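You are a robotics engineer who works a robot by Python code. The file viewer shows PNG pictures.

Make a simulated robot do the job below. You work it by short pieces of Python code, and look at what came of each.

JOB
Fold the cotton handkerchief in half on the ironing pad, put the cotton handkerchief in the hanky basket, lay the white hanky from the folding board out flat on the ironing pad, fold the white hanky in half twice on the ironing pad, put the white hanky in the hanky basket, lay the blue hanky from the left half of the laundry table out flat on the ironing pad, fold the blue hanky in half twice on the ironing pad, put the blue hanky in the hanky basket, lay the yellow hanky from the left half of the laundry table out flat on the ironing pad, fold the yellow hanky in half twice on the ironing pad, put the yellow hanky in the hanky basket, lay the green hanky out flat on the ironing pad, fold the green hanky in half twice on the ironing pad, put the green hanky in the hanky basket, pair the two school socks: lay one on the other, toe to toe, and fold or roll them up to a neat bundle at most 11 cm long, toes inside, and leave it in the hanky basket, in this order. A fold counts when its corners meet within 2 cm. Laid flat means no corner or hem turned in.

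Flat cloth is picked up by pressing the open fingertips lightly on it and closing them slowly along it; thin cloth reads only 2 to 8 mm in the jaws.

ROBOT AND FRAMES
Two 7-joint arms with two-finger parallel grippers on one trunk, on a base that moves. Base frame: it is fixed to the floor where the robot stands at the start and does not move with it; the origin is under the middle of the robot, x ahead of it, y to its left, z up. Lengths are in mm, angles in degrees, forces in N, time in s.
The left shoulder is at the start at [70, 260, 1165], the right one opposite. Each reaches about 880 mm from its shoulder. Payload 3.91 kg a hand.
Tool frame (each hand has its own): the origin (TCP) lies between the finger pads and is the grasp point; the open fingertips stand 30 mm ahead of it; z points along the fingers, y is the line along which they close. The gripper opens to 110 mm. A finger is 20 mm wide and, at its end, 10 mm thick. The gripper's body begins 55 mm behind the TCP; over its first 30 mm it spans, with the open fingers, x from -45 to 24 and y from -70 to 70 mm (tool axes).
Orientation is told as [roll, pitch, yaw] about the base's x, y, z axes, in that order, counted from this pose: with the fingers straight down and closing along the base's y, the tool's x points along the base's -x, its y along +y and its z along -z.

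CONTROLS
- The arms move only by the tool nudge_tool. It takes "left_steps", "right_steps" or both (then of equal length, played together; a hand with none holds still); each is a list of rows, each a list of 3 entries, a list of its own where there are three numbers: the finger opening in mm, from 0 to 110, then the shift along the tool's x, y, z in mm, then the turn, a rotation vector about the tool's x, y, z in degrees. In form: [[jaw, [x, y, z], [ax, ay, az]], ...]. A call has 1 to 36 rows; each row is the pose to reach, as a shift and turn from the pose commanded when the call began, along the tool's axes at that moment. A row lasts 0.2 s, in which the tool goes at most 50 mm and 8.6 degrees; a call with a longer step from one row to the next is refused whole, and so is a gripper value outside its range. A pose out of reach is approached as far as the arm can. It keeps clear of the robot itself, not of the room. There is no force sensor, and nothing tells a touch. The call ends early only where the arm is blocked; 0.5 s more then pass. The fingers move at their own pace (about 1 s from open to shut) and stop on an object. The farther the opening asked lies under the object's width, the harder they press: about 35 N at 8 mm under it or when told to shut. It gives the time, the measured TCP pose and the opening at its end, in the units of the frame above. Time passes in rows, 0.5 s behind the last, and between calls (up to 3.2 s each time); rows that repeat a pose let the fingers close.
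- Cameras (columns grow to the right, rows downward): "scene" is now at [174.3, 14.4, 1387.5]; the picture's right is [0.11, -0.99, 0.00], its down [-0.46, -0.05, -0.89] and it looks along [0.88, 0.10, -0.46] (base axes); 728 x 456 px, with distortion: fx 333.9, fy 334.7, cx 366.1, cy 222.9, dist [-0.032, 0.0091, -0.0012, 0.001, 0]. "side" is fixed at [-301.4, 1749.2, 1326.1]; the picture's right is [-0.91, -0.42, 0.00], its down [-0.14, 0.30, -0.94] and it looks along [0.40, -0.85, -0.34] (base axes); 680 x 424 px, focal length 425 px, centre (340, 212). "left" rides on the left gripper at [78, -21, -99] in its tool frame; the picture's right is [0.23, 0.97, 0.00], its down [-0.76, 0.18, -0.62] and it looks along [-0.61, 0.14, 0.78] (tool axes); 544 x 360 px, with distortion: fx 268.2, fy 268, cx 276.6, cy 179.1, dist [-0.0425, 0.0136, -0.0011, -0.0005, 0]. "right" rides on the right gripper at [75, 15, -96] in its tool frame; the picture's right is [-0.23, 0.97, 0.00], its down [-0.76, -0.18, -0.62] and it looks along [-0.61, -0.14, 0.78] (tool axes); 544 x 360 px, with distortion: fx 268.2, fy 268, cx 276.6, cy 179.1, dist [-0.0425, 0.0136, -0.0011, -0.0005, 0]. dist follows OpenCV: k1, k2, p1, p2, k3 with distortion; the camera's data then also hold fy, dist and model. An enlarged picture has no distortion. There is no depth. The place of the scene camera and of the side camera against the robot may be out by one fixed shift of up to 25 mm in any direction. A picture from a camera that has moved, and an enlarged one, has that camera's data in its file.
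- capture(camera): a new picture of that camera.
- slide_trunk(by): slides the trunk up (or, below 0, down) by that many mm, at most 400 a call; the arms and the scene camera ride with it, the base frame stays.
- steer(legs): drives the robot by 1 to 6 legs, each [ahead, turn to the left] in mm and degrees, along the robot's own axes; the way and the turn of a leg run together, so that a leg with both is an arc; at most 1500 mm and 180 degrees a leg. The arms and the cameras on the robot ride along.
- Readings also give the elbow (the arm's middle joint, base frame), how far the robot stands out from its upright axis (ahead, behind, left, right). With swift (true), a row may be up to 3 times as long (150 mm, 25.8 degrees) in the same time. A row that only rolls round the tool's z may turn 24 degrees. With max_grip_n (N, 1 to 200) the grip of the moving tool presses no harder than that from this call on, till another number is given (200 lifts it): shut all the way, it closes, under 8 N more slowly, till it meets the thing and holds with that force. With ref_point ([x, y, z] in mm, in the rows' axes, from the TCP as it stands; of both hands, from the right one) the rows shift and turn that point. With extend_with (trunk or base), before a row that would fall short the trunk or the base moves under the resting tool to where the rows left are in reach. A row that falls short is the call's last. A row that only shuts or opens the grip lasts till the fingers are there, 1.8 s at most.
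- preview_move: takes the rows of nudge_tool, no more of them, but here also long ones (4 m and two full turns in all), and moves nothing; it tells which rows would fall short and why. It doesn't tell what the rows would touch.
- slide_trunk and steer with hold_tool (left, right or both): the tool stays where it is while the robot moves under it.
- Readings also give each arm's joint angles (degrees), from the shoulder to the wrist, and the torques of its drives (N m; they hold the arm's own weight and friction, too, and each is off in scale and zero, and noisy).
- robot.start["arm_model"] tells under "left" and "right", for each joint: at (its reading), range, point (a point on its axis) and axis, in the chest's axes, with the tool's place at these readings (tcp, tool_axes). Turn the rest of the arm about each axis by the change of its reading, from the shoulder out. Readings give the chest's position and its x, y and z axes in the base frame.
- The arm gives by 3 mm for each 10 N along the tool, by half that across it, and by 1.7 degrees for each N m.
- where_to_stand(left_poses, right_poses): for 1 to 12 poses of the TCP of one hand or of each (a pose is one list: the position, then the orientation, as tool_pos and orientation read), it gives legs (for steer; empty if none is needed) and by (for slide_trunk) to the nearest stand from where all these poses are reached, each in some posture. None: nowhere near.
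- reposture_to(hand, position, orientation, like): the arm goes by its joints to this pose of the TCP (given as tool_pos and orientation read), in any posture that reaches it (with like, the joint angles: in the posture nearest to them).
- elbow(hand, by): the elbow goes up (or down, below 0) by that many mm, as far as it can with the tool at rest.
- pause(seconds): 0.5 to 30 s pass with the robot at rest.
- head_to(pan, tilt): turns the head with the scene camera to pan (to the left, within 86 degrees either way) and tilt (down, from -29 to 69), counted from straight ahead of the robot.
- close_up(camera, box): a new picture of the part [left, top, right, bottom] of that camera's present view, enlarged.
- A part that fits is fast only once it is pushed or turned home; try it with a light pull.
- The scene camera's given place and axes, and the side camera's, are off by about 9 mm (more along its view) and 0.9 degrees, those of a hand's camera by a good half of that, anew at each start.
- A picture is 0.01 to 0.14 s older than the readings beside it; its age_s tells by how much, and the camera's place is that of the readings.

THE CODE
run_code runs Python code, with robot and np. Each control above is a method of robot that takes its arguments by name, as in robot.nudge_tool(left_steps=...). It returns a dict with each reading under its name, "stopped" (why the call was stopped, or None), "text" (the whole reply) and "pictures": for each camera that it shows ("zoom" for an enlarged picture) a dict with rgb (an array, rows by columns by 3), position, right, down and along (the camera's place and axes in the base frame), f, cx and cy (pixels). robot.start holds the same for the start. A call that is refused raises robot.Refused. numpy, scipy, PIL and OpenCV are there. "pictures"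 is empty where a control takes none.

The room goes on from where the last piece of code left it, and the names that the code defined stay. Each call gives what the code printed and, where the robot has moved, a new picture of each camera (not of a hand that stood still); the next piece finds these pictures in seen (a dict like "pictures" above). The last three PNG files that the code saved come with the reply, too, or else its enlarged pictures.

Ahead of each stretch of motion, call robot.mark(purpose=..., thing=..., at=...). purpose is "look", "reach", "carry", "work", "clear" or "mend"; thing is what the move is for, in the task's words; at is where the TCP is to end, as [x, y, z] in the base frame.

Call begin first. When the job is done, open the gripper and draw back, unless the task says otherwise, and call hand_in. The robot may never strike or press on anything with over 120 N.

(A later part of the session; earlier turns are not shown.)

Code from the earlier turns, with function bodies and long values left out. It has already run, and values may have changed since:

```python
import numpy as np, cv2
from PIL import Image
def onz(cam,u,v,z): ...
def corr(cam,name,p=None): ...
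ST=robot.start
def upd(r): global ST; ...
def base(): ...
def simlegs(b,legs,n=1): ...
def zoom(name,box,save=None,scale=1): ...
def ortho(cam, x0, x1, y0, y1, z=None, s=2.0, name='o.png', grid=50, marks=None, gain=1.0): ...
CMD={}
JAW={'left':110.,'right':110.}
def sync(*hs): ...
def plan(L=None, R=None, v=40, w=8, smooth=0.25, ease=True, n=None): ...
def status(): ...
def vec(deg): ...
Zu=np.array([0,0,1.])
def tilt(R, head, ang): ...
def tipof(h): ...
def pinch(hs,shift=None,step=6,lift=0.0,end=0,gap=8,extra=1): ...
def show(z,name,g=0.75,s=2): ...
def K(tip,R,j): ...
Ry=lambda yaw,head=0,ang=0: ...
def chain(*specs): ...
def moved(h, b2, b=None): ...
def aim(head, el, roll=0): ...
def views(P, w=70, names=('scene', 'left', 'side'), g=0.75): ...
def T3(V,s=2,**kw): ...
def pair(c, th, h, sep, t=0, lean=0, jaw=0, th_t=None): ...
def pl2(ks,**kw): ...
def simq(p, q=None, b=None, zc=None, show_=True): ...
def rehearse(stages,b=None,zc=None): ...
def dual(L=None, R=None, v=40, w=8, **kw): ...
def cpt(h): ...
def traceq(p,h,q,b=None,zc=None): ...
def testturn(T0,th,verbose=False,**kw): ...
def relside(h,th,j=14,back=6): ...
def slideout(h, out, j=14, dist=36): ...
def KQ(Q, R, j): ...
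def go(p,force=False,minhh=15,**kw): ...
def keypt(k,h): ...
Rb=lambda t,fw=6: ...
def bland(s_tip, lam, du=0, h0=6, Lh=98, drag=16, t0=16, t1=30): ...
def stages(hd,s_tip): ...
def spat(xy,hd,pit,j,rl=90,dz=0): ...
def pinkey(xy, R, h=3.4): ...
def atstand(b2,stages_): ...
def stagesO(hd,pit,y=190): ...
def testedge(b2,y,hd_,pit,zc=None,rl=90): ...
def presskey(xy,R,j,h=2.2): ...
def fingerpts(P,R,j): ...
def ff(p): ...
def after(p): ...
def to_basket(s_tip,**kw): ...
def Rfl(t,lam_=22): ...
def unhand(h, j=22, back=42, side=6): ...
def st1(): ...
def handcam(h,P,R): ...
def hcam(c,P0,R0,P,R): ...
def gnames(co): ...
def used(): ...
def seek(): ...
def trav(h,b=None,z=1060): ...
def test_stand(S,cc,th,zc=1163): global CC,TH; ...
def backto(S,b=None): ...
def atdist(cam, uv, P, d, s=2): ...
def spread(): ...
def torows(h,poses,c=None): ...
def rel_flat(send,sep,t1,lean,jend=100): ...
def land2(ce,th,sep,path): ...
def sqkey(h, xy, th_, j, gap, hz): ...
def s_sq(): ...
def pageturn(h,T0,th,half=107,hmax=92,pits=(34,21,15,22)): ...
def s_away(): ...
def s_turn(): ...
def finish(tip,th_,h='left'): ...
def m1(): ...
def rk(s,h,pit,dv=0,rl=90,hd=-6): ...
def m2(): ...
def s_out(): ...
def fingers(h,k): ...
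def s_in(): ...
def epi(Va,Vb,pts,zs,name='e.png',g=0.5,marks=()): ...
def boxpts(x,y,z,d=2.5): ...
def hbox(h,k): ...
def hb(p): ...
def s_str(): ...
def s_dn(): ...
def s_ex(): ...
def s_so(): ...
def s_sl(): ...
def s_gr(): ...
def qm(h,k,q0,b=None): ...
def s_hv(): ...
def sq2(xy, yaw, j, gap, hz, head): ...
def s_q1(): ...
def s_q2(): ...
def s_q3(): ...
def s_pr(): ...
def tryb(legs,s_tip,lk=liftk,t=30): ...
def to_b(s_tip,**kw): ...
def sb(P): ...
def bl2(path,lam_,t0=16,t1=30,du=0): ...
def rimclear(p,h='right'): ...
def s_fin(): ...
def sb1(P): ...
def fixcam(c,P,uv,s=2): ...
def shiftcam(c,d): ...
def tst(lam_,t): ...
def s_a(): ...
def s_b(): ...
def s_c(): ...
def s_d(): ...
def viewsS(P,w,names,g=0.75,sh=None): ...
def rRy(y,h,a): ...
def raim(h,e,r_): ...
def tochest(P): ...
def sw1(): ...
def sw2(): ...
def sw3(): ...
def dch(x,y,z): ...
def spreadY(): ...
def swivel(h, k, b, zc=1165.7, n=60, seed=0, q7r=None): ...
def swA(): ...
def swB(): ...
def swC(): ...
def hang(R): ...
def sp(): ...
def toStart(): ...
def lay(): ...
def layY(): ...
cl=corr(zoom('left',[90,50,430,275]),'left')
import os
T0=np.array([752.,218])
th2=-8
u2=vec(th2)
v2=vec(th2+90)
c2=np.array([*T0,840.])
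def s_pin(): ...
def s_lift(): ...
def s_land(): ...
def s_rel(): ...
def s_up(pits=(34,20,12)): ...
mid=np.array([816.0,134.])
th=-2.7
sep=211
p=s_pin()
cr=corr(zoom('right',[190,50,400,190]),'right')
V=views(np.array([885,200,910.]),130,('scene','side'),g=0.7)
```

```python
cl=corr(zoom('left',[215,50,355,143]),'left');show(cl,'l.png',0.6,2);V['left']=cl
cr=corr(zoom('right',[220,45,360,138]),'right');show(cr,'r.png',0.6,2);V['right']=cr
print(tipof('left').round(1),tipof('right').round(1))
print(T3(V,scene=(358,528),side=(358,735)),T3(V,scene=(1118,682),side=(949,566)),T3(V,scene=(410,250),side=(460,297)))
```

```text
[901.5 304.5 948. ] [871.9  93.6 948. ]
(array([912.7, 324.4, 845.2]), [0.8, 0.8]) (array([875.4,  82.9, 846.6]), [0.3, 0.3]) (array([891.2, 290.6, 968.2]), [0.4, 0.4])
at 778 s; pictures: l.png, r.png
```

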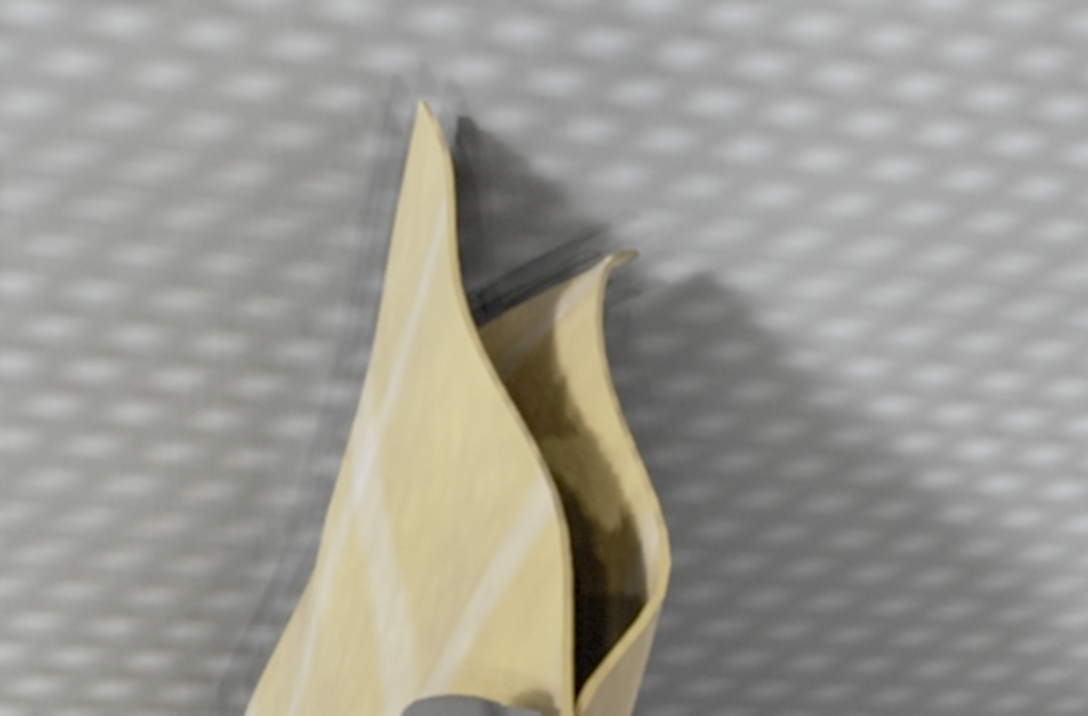

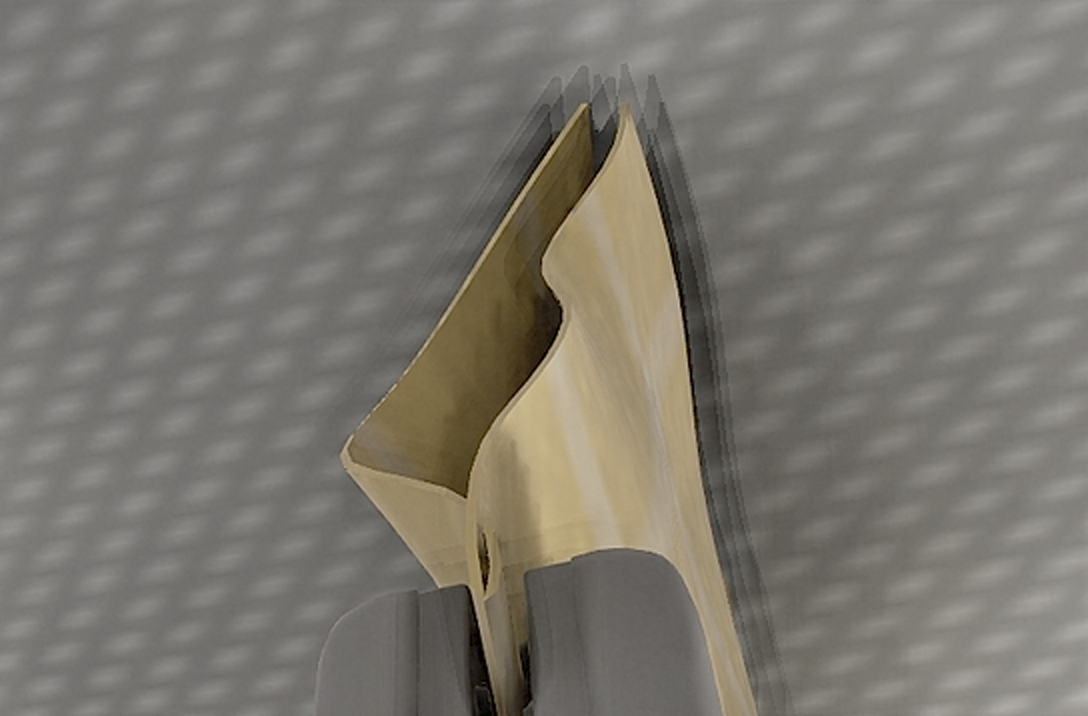

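```python
print('far L',T3(V,left=(637,254),side=(322,690)),'near L',T3(V,left=(423,101),side=(358,735)))
T0=np.array([744.,219]);c2=np.array([*T0,840.])
def s_land(): return pl2(land2(T0,th2,214,[(118,100,16),(88,88,22),(54,62,31),(22,30,39),(0,10,42)]),v=20)
rehearse([('land',s_land),('rel',s_rel)])
go(s_land())
V=views(np.array([795,210,850.]),130,('scene','side'),g=0.7)
```

```text
far L (array([935.3, 310.3, 853.4]), [1.3, 1.3]) near L (array([912.4, 323.2, 845.7]), [1.6, 1.6])
land 11 rows, hh 113
left {'wall': 778, 'back': 320, 'shelf': 229, 'top': 36, 'err': 0} end q [ 100.   31. -125.  120.  -41.  -45.   61.] elbow [ 559.  565. 1205.]
right {'wall': 322, 'back': 331, 'shelf': 239, 'top': 45, 'err': 0} end q [ 105.  -17. -127.  110.  -79.  -26.  145.] elbow [ 636.   14. 1238.]
   left margin [60, 29, 22, 24, 25, 70, 109] err 0.2
   right margin [58, 6, 20, 34, 5, 89, 27] err 0.2
rel 11 rows, hh 114
right {'wall': 126, 'back': 418, 'shelf': 291, 'top': 45, 'err': 0} end q [ 118.   36. -124.  124.  -54.  -21.   71.] elbow [ 619. -328. 1302.]
   right margin [52, 6, 19, 19, 3, 84, 21] err 0.3
left {'wall': 778, 'back': 320, 'shelf': 229, 'top': 36, 'err': 0} end q [ 100.   31. -125.  120.  -41.  -45.   61.] elbow [ 559.  565. 1205.]
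right {'wall': 322, 'back': 331, 'shelf': 239, 'top': 45, 'err': 0} end q [ 105.  -17. -127.  110.  -79.  -26.  145.] elbow [ 636.   14. 1238.]
11 rows; every row is in reach
left [739.2 327.9 872.7] [41.8, -0.1, -98.0] gap 2.2 err [0.2 0.1 0.4] 0.2 q [100, 31, -124, 120, -41, -45, 61] tq [22.16, -0.83, 7.85, 0.6] elb [558.0, 566.0, 1205.0]
right [709.2 116.1 871.8] [-41.9, 0.0, 82.1] gap 2.2 err [-0.   0.3 -0.5] 0.1 q [105, -17, -128, 110, -78, -26, 145] tq [19.32, 2.94, 3.79, -1.76] elb [634.0, 16.0, 1241.0]
t 780.3 chest [206.3, 88.9, 1165.2]
at 780 s; pictures: scene, right, left, side, v_scene.png, v_side.png
```

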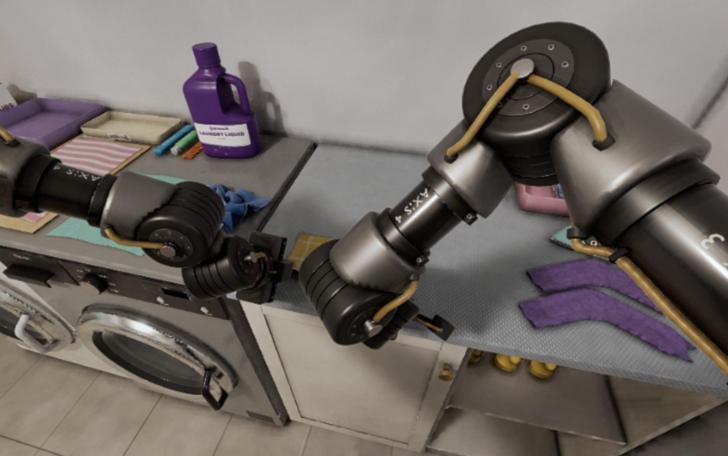

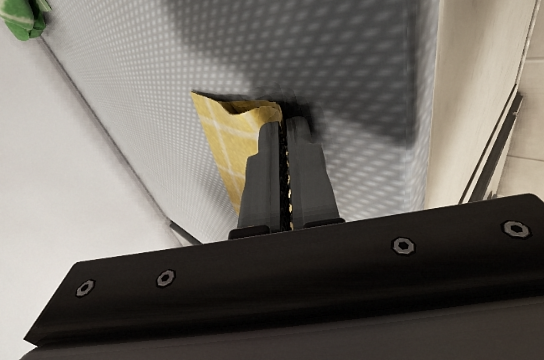

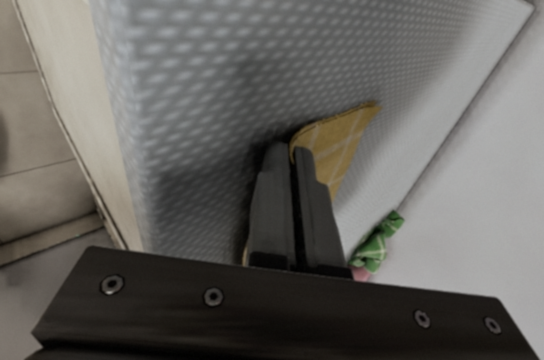

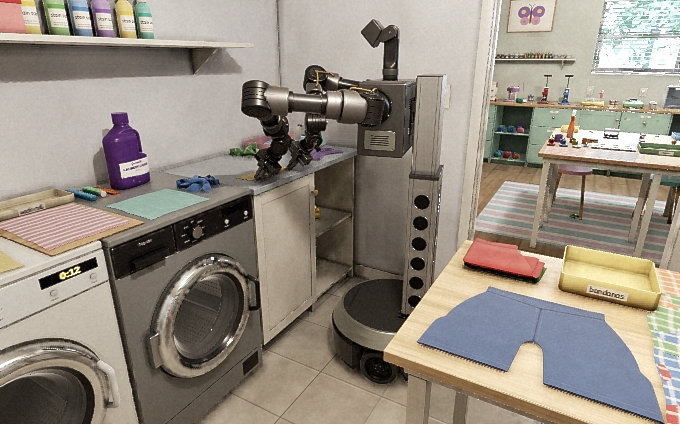

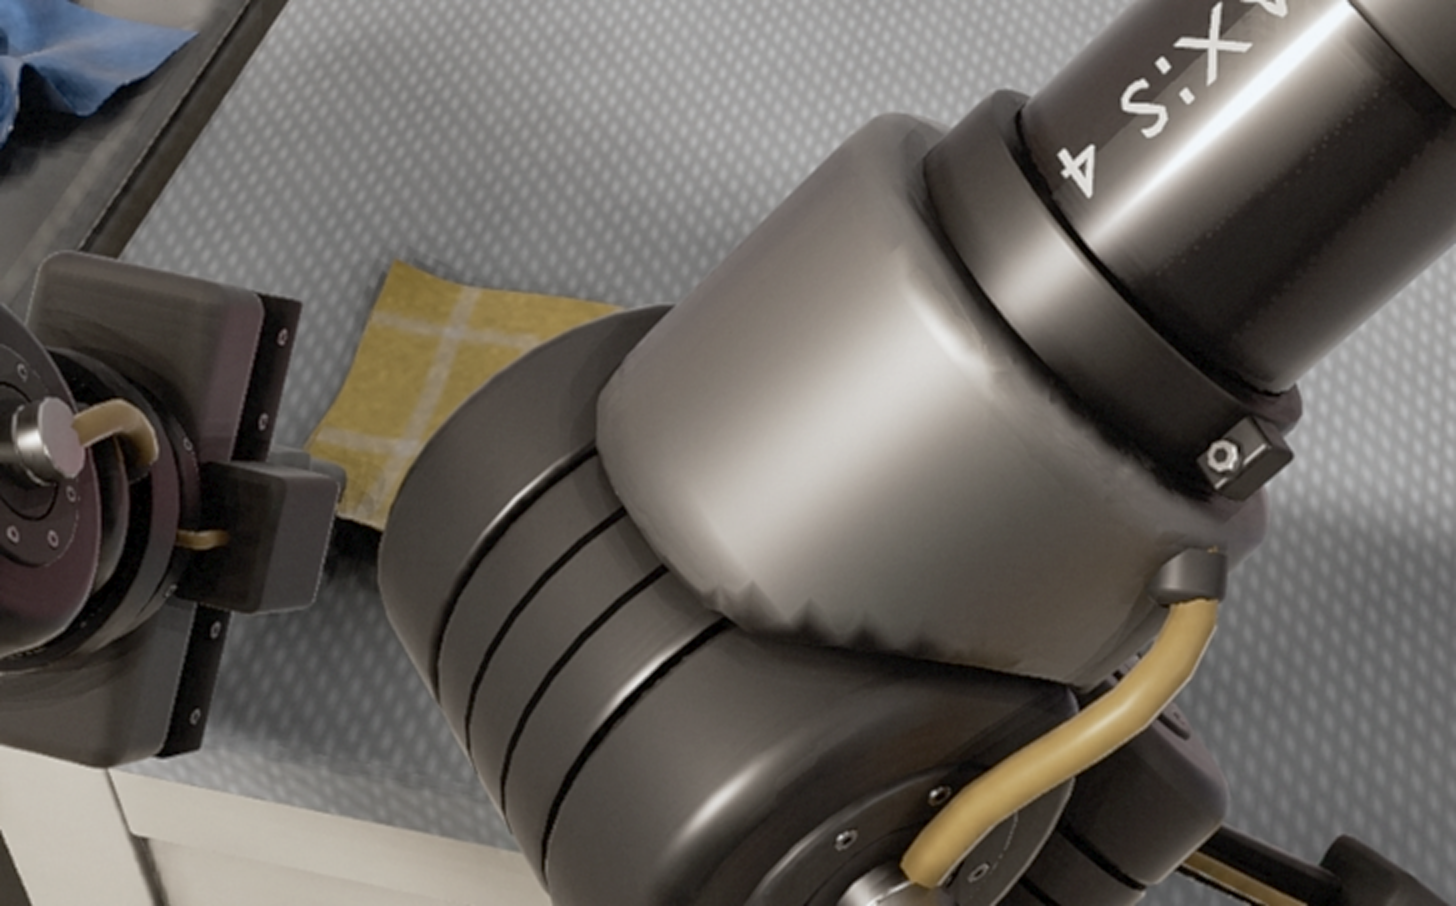

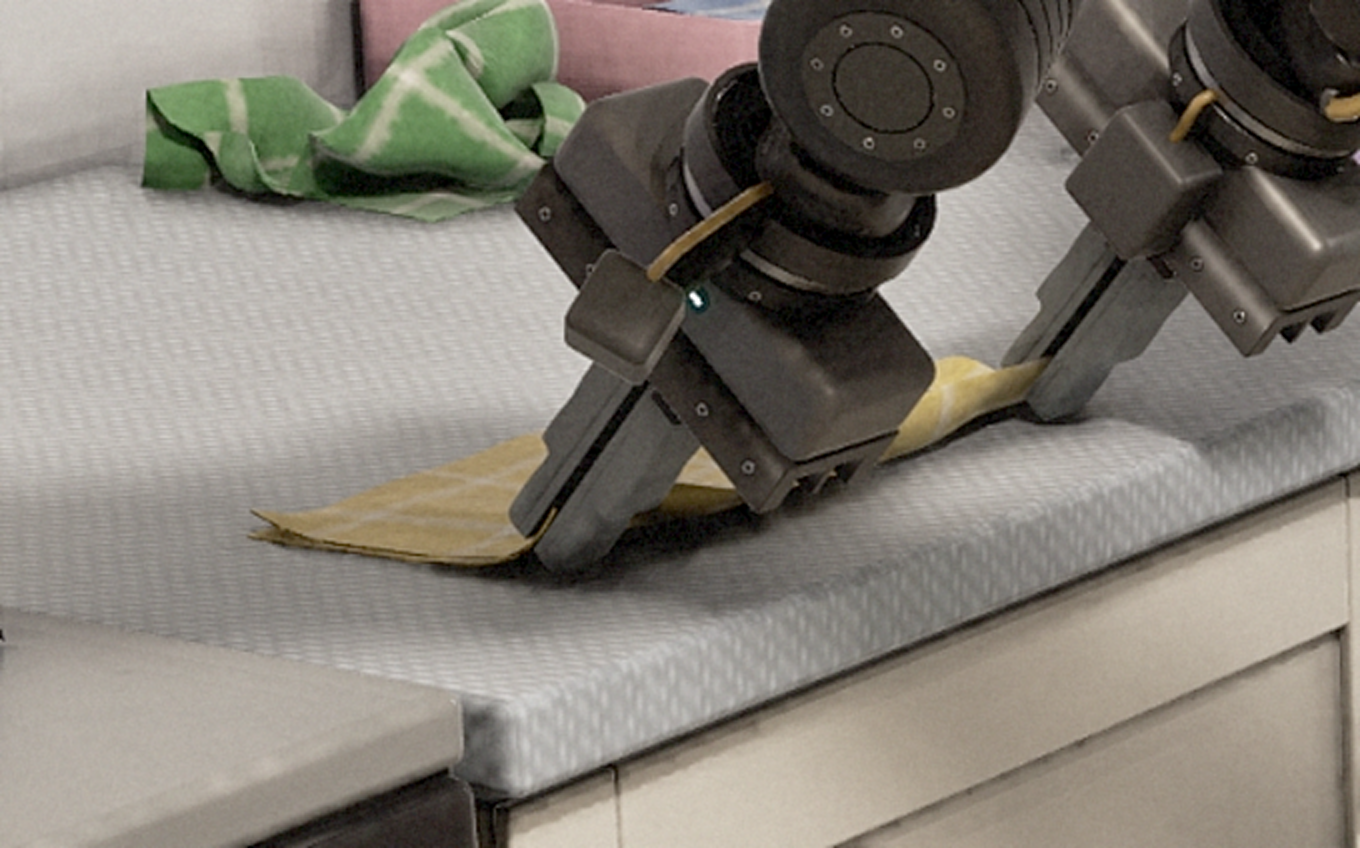

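```python
def Rg(tv,tu=0,yaw=None): 
    return tilt(tilt(Ry(th2+180 if yaw is None else yaw),th2,tu),th2+90,tv)
def s_rel(): return chain(lambda:relside('right',th2),lambda:plan(R=[K((775,25,900),aim(0,-55,90),24),K((840,30,960),Rg(18,22,th2+135),50),K((885,70,975),Rg(22,12),64)],v=35))
def trial(back,turn,pits):
    sv=dict(CMD),dict(JAW);b0=base();q={h:np.array(ST[h+'_joint angles'],float) for h in CMD}
    try:
        p=s_rel();q=simq(p,q,show_=False);CMD['right']=p['right'][-1][:2];JAW['right']=64
        bs=simlegs(b0,[[-back,turn]],6)
        for b in bs: q=simq({'left':[(*CMD['left'],0)]},q,b=b,show_=False)
        CMD['right']=moved('right',b);print('base',b.round(0))
        def run(nm,p):
            nonlocal q
            print(' ',nm,'hb',min(hb(p)));q=simq(p,q,b=b)
            for h in p: CMD[h]=p[h][-1][:2];JAW[h]=p[h][-1][2]
        run('up',s_up(pits))
        run('grip',plan(R=[K(c2+u2*89+Zu*110-v2*10,Rg(15,10),64),K(c2+u2*89+Zu*74,Rg(15,10),64)],v=25))
        run('down',plan(L=[K(c2-v2*55+Zu*76,aim(th2,-20,38),0),K(c2-v2*96+Zu*40,aim(th2,-32,72),0),K(c2-v2*107+Zu*15,aim(th2,-41,90),0)],
                        R=[K(c2+u2*89-v2*50+Zu*62,Rg(32,6),0),K(c2+u2*87-v2*92+Zu*32,Rg(44,2),0),K(c2+u2*86-v2*104+Zu*14,Rg(49,0),0)],v=18))
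    finally: CMD.update(sv[0]);JAW.update(sv[1])
for a in[(60,0,(34,22,14)),(75,0,(34,20,12)),(45,6,(34,20,12))]: print('=====',a);trial(*a)
```

```text
===== (60, 0, (34, 22, 14))
base [147.  82.   7.]
nearest at end [745. 208. 946.] [821. 104. 989.]
  up hb 136
   left margin [66, 35, 0, 24, 0, 39, 48] err 3.1
nearest at end [745. 208. 946.] [771. 195. 987.]
  grip hb 51
   right margin [54, 11, 15, 50, 40, 84, 167] err 0.4
nearest at end [709. 102. 964.] [768.  92. 963.]
  down hb 52
   left margin [80, 24, 0, 28, 0, 28, 0] err 2.0
   right margin [64, 14, 17, 53, 42, 88, 163] err 0.5
===== (75, 0, (34, 20, 12))
base [132.  80.   7.]
nearest at end [745. 208. 946.] [806. 102. 989.]
  up hb 130
   left margin [67, 35, 0, 27, 1, 40, 50] err 0.5
nearest at end [745. 208. 946.] [771. 195. 987.]
  grip hb 51
   right margin [54, 9, 12, 42, 40, 80, 168] err 0.4
nearest at end [709. 102. 964.] [768.  92. 963.]
  down hb 52
   left margin [80, 25, 1, 30, 6, 31, 0] err 0.5
   right margin [66, 12, 15, 46, 43, 84, 163] err 0.4
===== (45, 6, (34, 20, 12))
base [162.  81.  13.]
nearest at end [745. 208. 946.] [831. 173. 989.]
  up hb 102
   left margin [66, 29, 0, 27, 0, 40, 49] err 1.3
nearest at end [745. 208. 946.] [771. 195. 987.]
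  grip hb 51
   right margin [54, 22, 18, 62, 39, 93, 162] err 0.4
nearest at end [709. 102. 964.] [768.  92. 963.]
  down hb 52
   left margin [80, 21, 0, 30, 2, 31, 0] err 0.5
   right margin [61, 25, 19, 55, 42, 97, 162] err 0.4
at 780 s; pictures: none, as the robot has not moved
```

```python
def s_rel(): return chain(lambda:relside('right',th2),lambda:plan(R=[K((775,25,900),aim(0,-55,90),24),K((845,35,955),Rg(18,22,th2+135),50),K((900,75,965),Rg(22,12),64)],v=35))
p=s_rel();simq(p)
robot.mark(purpose='clear',thing='yellow hanky: right end of the crease',at=[float(x) for x in p['right'][-1][0].round(0)])
go(p)
V=views(np.array([790,205,850.]),120,('scene','side','right'),g=0.7)
```

```text
right margin [54, 6, 18, 24, 4, 86, 21] err 0.3
right {'wall': 223, 'back': 267, 'shelf': 206, 'top': 45, 'err': 0} end q [ 115.   14. -129.   80.  -37.   19.    2.] elbow [ 659. -188. 1304.]
18 rows; every row is in reach
left [739.2 328.1 872.6] [41.8, -0.2, -98.0] gap 2.2 err [0.2 0.3 0.3] 0.3 q [100, 31, -124, 120, -41, -45, 61] tq [22.63, -0.31, 6.96, 0.08] elb [558.0, 566.0, 1205.0]
right [892.1  65.3 992.7] [-22.3, 11.3, 167.3] gap 64.2 err [-0.2  0.3  0.5] 0.3 q [114, 15, -126, 79, -40, 18, 1] tq [24.99, 0.32, 6.07, -3.91] elb [661.0, -191.0, 1300.0]
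t 784.9 chest [206.2, 89.2, 1165.3]
at 785 s; pictures: scene, right, side, v_scene.png, v_side.png, v_right.png
```

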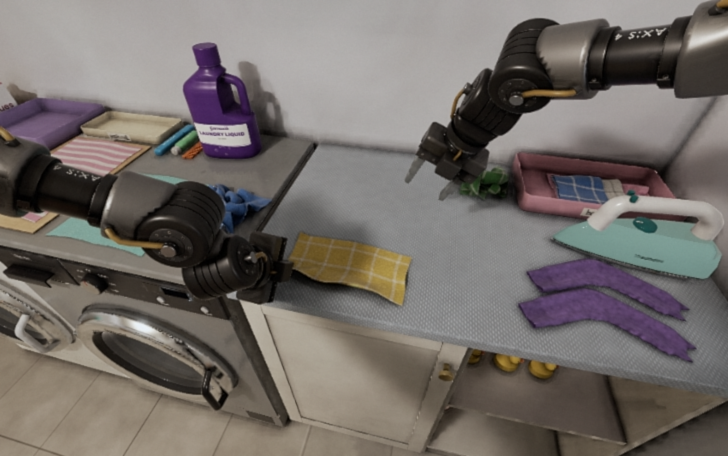

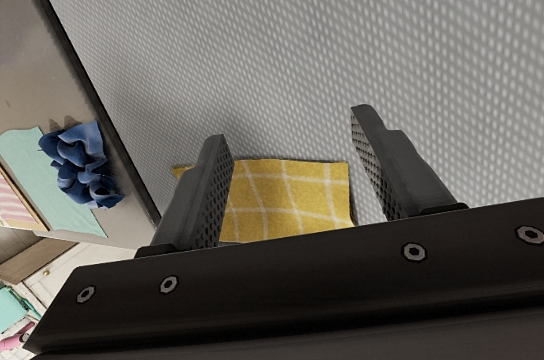

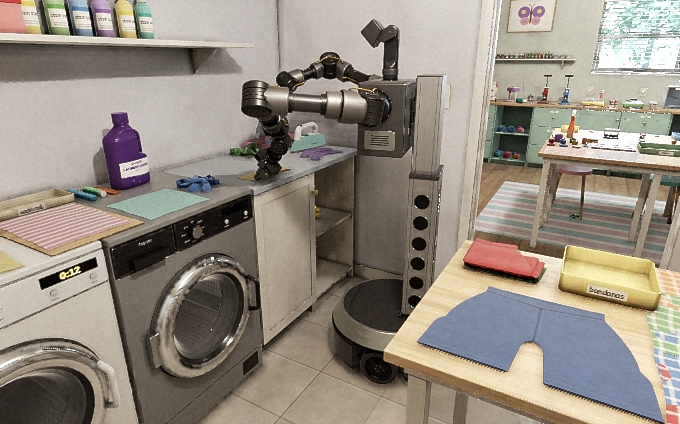

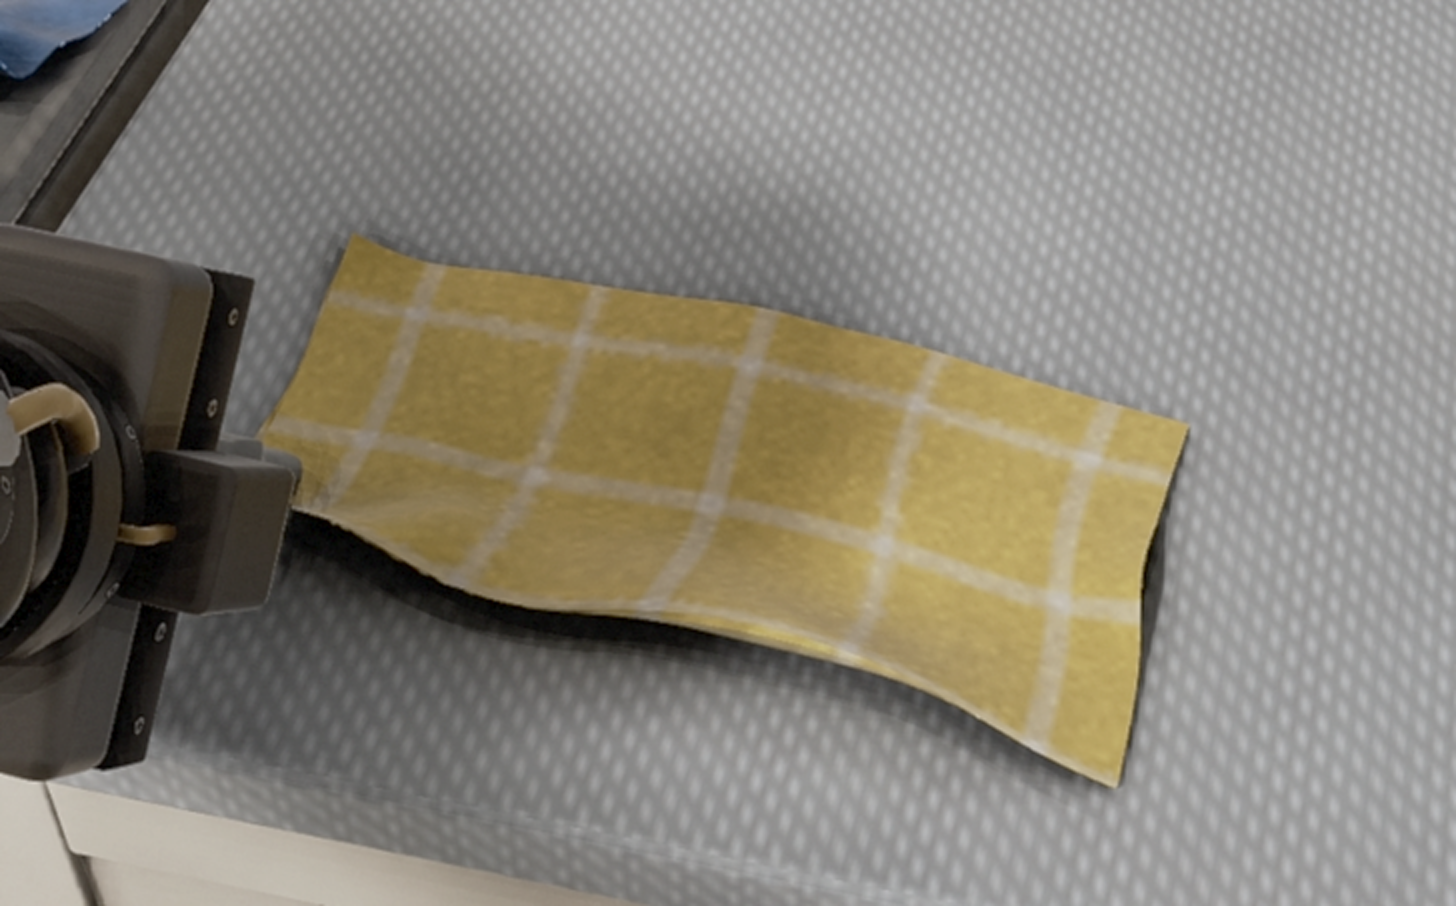

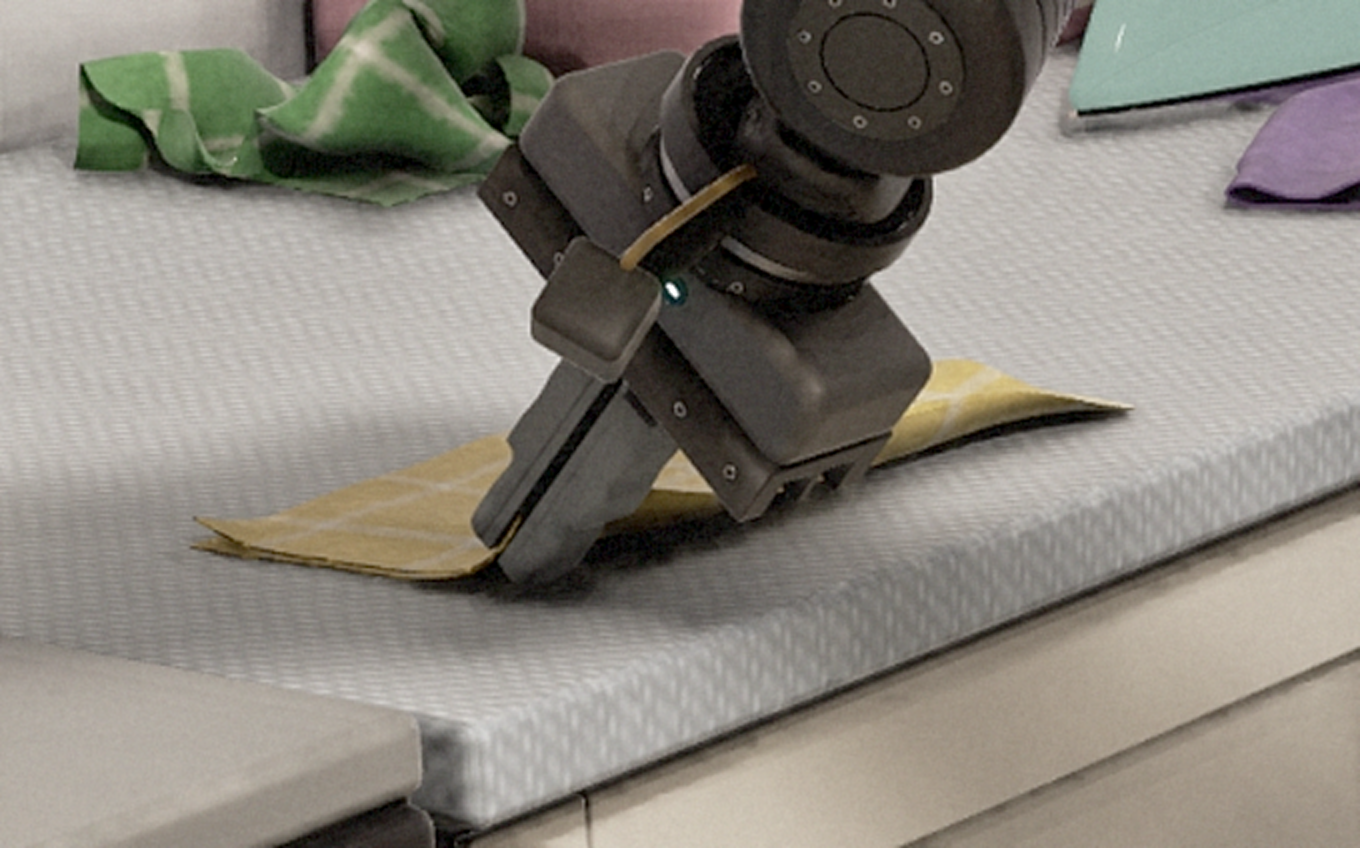

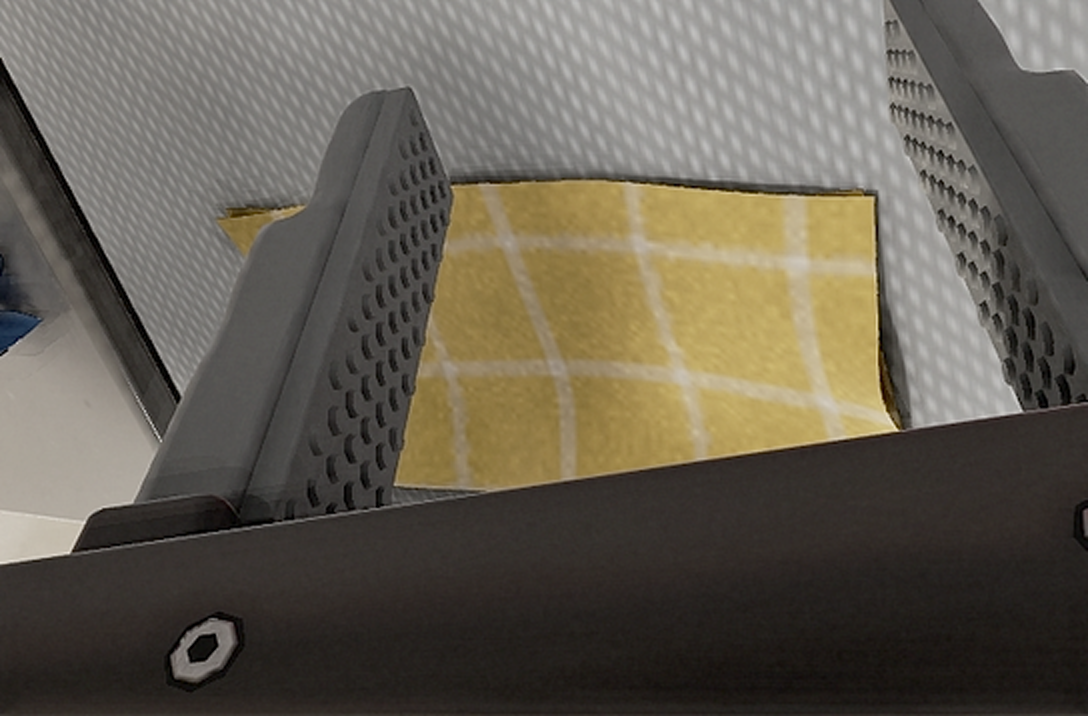

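```python
for nm,kw in[('far R',dict(scene=(1188,426),right=(876,196))),('crease R',dict(scene=(1118,786),side=(1133,409))),('far L top',dict(scene=(353,235),side=(194,518))),('far L top2',dict(scene=(353,235),right=(218,217))),
   ('far mid',dict(scene=(767,310),right=(490,184))),('x mid1',dict(scene=(753,363),right=(510,240))),('x mid2',dict(scene=(710,503),right=(560,368))),('crease 75',dict(scene=(848,655),side=(968,362))),('x R2',dict(scene=(1056,600),right=(830,405)))]:
    q,e=T3(V,**kw);print(nm,q,e,'u',((q-c2)@u2).round(1),'v',((q-c2)@v2).round(1))
print('far L low',onz(V['side'],191/2,546/2,843).round(1),onz(V['right'],230/2,209/2,843).round(1),'far R low',onz(V['right'],862/2,190/2,841).round(1))
tl0=tipof('left').copy()
robot.mark(purpose='work',thing='yellow hanky: make room for the second fold',at=[float(x) for x in CMD['left'][0].round(0)])
r=upd(robot.steer(legs=[[-75,0]],hold_tool='left'));sync();print(r['stopped'],base(),(tipof('left')-tl0).round(1));status()
```

```text
far R [826.2  85.6 840.7] [0.1, 0.1] u 100.0 v -120.7
crease R [709.   98.8 840.7] [0.8, 0.8] u -17.9 v -123.9
far L top [861.7 329.5 847.1] [0.9, 0.9] u 101.2 v 125.8
far L top2 [861.2 329.2 845.9] [0.4, 0.4] u 100.7 v 125.4
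far mid [851.7 205.6 842.2] [0.7, 0.7] u 108.5 v 1.7
x mid1 [831.1 206.6 842.2] [0.2, 0.2] u 88.0 v -0.2
x mid2 [779.8 209.6 841.6] [0.5, 0.5] u 36.8 v -4.3
crease 75 [719.6 165.9 867.4] [2.2, 2.2] u -16.8 v -56.0
x R2 [759.7 116.6 842.8] [0.7, 0.7] u 29.8 v -99.2
far L low [856.5 339.  843. ] [862.3 324.  843. ] far R low [828.7  88.7 841. ]
None [130.7         79.8          6.87485837] [-0.9 -0.2  0.6]
left [738.  327.6 872.8] [42.2, -0.1, -98.0] gap 2.2 err [0. 0. 0.] 0.0 q [98, 29, -123, 105, -35, -35, 50] tq [24.96, 0.15, 8.21, 0.35] elb [489.0, 549.0, 1197.0]
right [816.5  55.9 993. ] [-22.4, 11.4, 167.2] gap 64.2 err [0. 0. 0.] 0.0 q [114, 15, -126, 79, -40, 18, 1] tq [24.54, -0.29, 6.03, -4.52] elb [585.0, -200.0, 1299.0]
t 787.0 chest [130.7, 79.8, 1164.3]
at 787 s; pictures: scene, right, side
```

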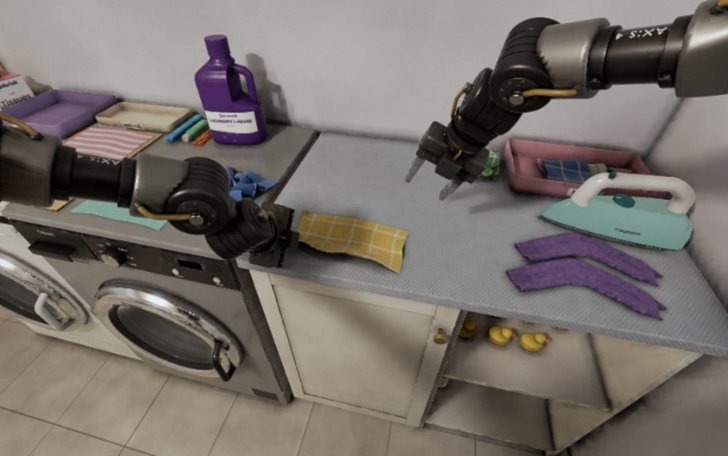

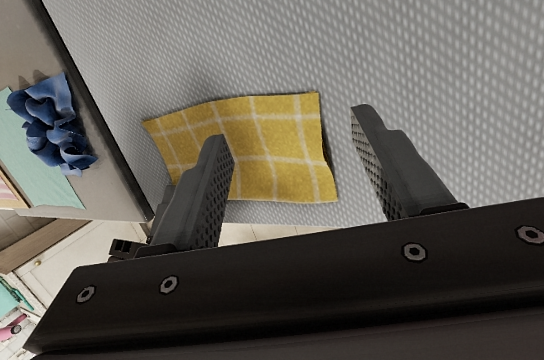

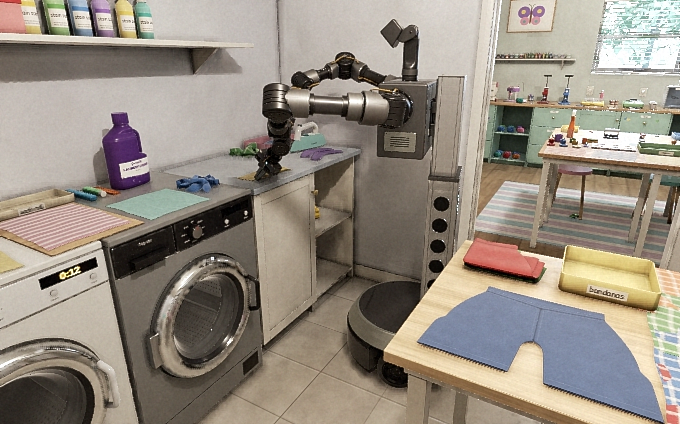

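```python
def s_top(): return dual(L=[K(c2+v2*y*107+Zu*z,aim(th2,-pit,-rl),0) for (y,z,rl),pit in zip([(0.9,38,68),(0.55,76,38),(0,96,0)],(34,20,12))],
                         R=[K(c2+u2*92-v2*70+Zu*135,Rg(18,10),70)],v=24,w=8)
p=s_top();simq(p);print(hb(p))
robot.mark(purpose='work',thing='yellow hanky: second fold',at=[float(x) for x in p['left'][-1][0].round(0)])
go(p)
V=views(c2+u2*60+Zu*65,85,('scene','side','right'),g=0.7)
```

```text
left margin [66, 35, 0, 27, 3, 40, 52] err 0.5
   right margin [56, 24, 20, 63, 40, 88, 170] err 0.1
nearest at end [745. 208. 946.] [822. 181. 987.]
[185, 177, 172, 166, 160, 155, 146, 136, 128, 122, 109, 99, 93, 92]
left {'wall': 686, 'back': 512, 'shelf': 486, 'top': 37, 'err': 0} end q [  90.   12. -147.  113.   81.  -75. -120.] elbow [ 532.  454. 1137.]
right {'wall': 255, 'back': 341, 'shelf': 261, 'top': 165, 'err': 0} end q [ 113.    1. -127.   65.  -44.   27.    2.] elbow [ 582. -111. 1296.]
14 rows; every row is in reach
left [715.3 223.1 941.8] [0.2, 78.0, 172.2] gap 2.2 err [ 0.4  0.  -0.4] 0.0 q [90, 12, -147, 113, 83, -75, -122] tq [22.52, 0.29, 6.56, 1.55] elb [533.0, 451.0, 1136.0]
right [ 819.5  128.7 1002.7] [-18.2, 9.7, 169.0] gap 70.2 err [ 0.6  0.1 -0.4] 0.2 q [113, 1, -127, 65, -44, 27, 2] tq [25.53, 1.92, 4.85, -4.94] elb [583.0, -111.0, 1297.0]
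t 790.6 chest [131.3, 80.1, 1164.5]
at 791 s; pictures: scene, right, left, side, v_scene.png, v_side.png, v_right.png
```

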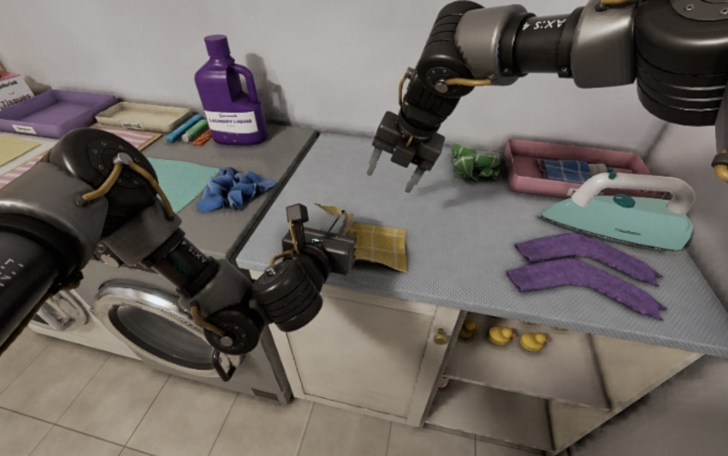

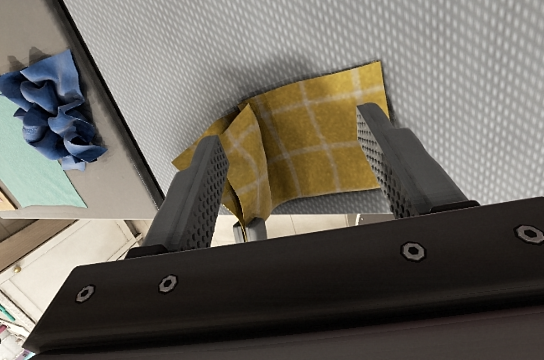

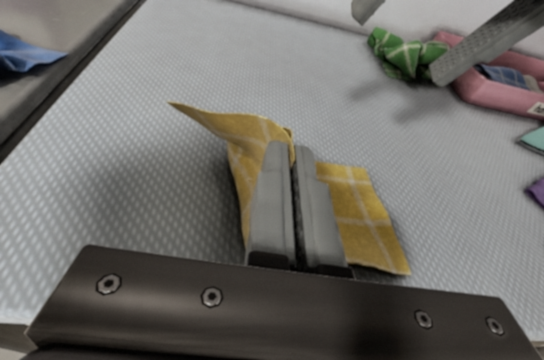

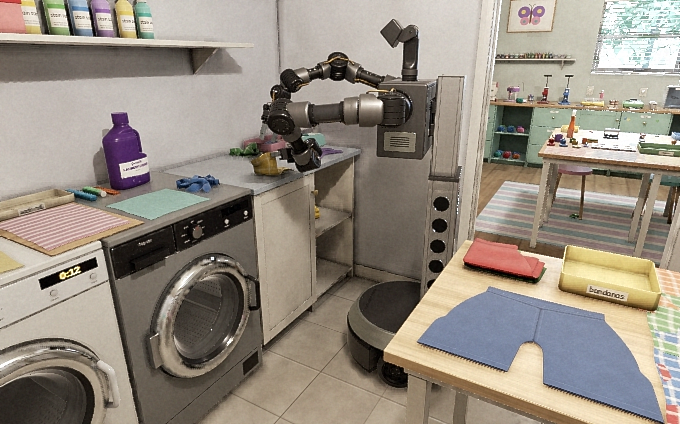

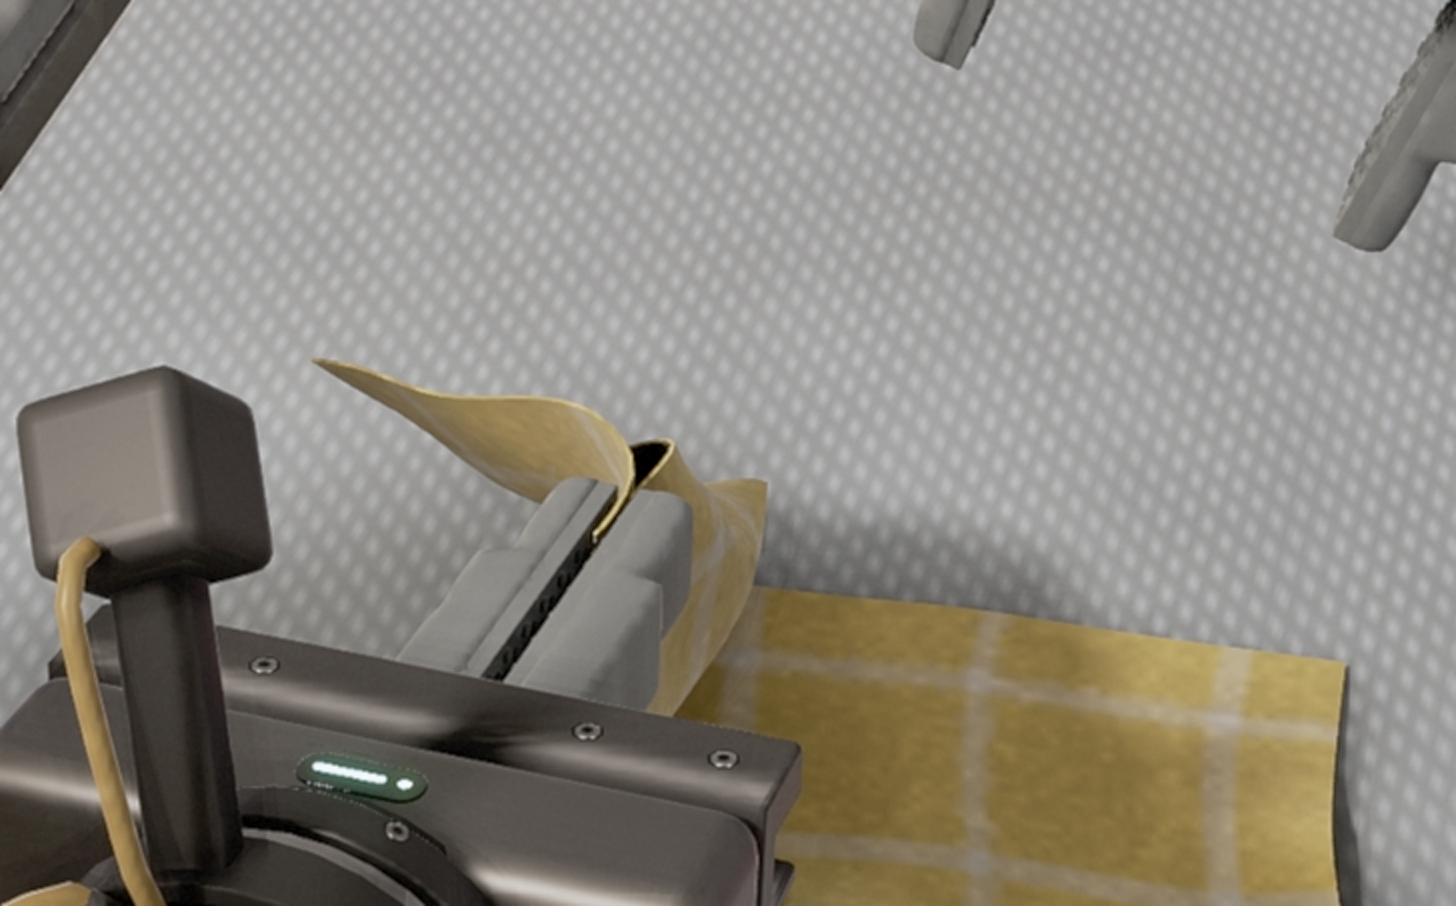

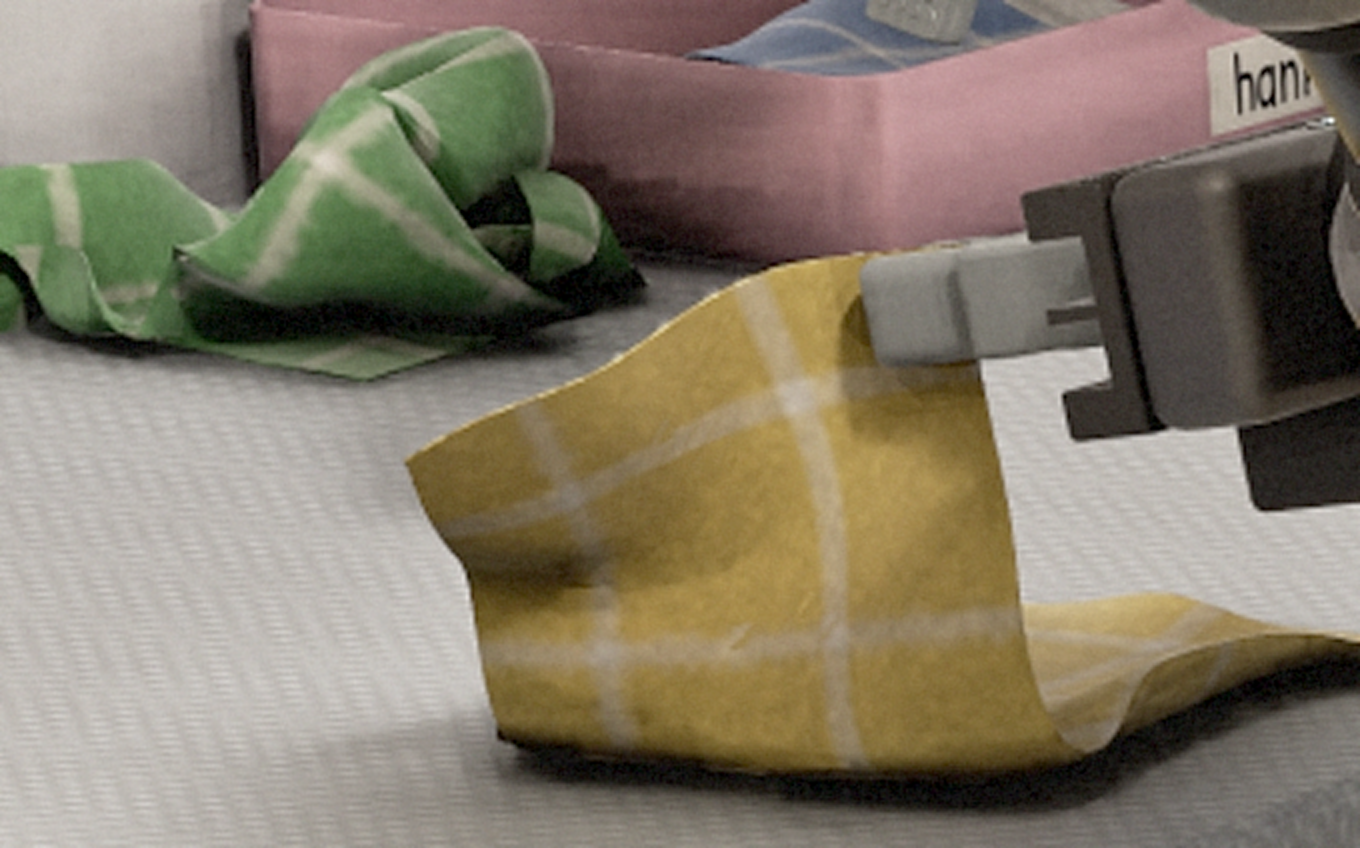

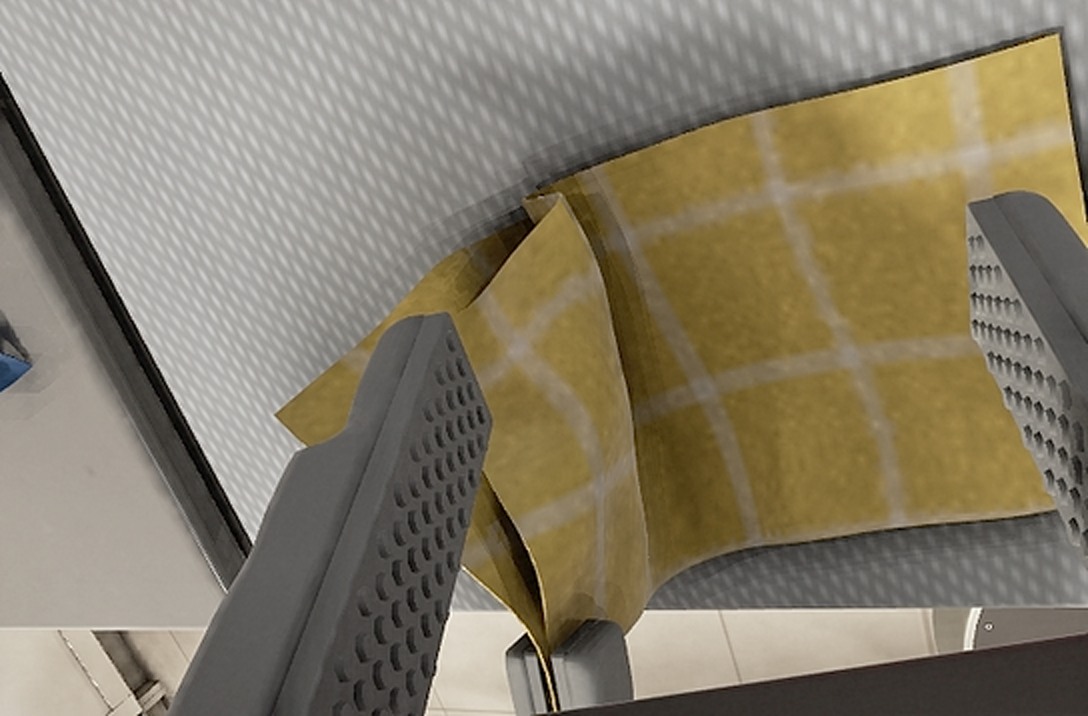

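```python
cl=corr(zoom('left',[155,75,335,194]),'left');show(cl,'l.png',0.6,2);V['left']=cl
def uvh(q): return np.array([(q-c2)@u2,(q-c2)@v2,q[2]-840]).round(0)
for nm,kw in[('outer corner',dict(scene=(313,360),side=(408,462),right=(276,414))),('outer hem s2',dict(scene=(585,408),side=(750,280))),('inner hem bend',dict(scene=(670,442),right=(530,555))),('bulge',dict(scene=(766,483),right=(560,197))),('far R',dict(scene=(1345,662),right=(1059,35))),('mid far',dict(scene=(752,590),right=(592,168)))]:
    q,e=T3(V,**kw);print(nm,q,e,uvh(q))
for h_ in(40,50,60,70,80): print(h_,uvh(onz(V['right'],425/2,370/2,840+h_)),uvh(onz(V['right'],485/2,475/2,840+h_+10)))
print(uvh(V['right']['position']))
```

```text
outer corner [809.5 292.4 913.7] [0.3, 0.7, 0.6] [55. 82. 74.]
outer hem s2 [772.  231.5 940.2] [0.7, 0.7] [ 26.  16. 100.]
inner hem bend [769.4 216.1 935.6] [0.2, 0.2] [26.  1. 96.]
bulge [834.4 210.3 871.9] [0.2, 0.2] [91.  4. 32.]
far R [830.7  92.2 842.5] [0.2, 0.2] [ 104. -113.    2.]
mid far [835.  213.9 842.3] [0.0, 0.0] [91.  8.  2.]
40 [50. 56. 40.] [21. 41. 50.]
50 [54. 48. 50.] [27. 33. 60.]
60 [58. 40. 60.] [32. 25. 70.]
70 [63. 32. 70.] [38. 18. 80.]
80 [67. 24. 80.] [44. 10. 90.]
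[ 140. -119.  258.]
at 791 s; pictures: l.png
```

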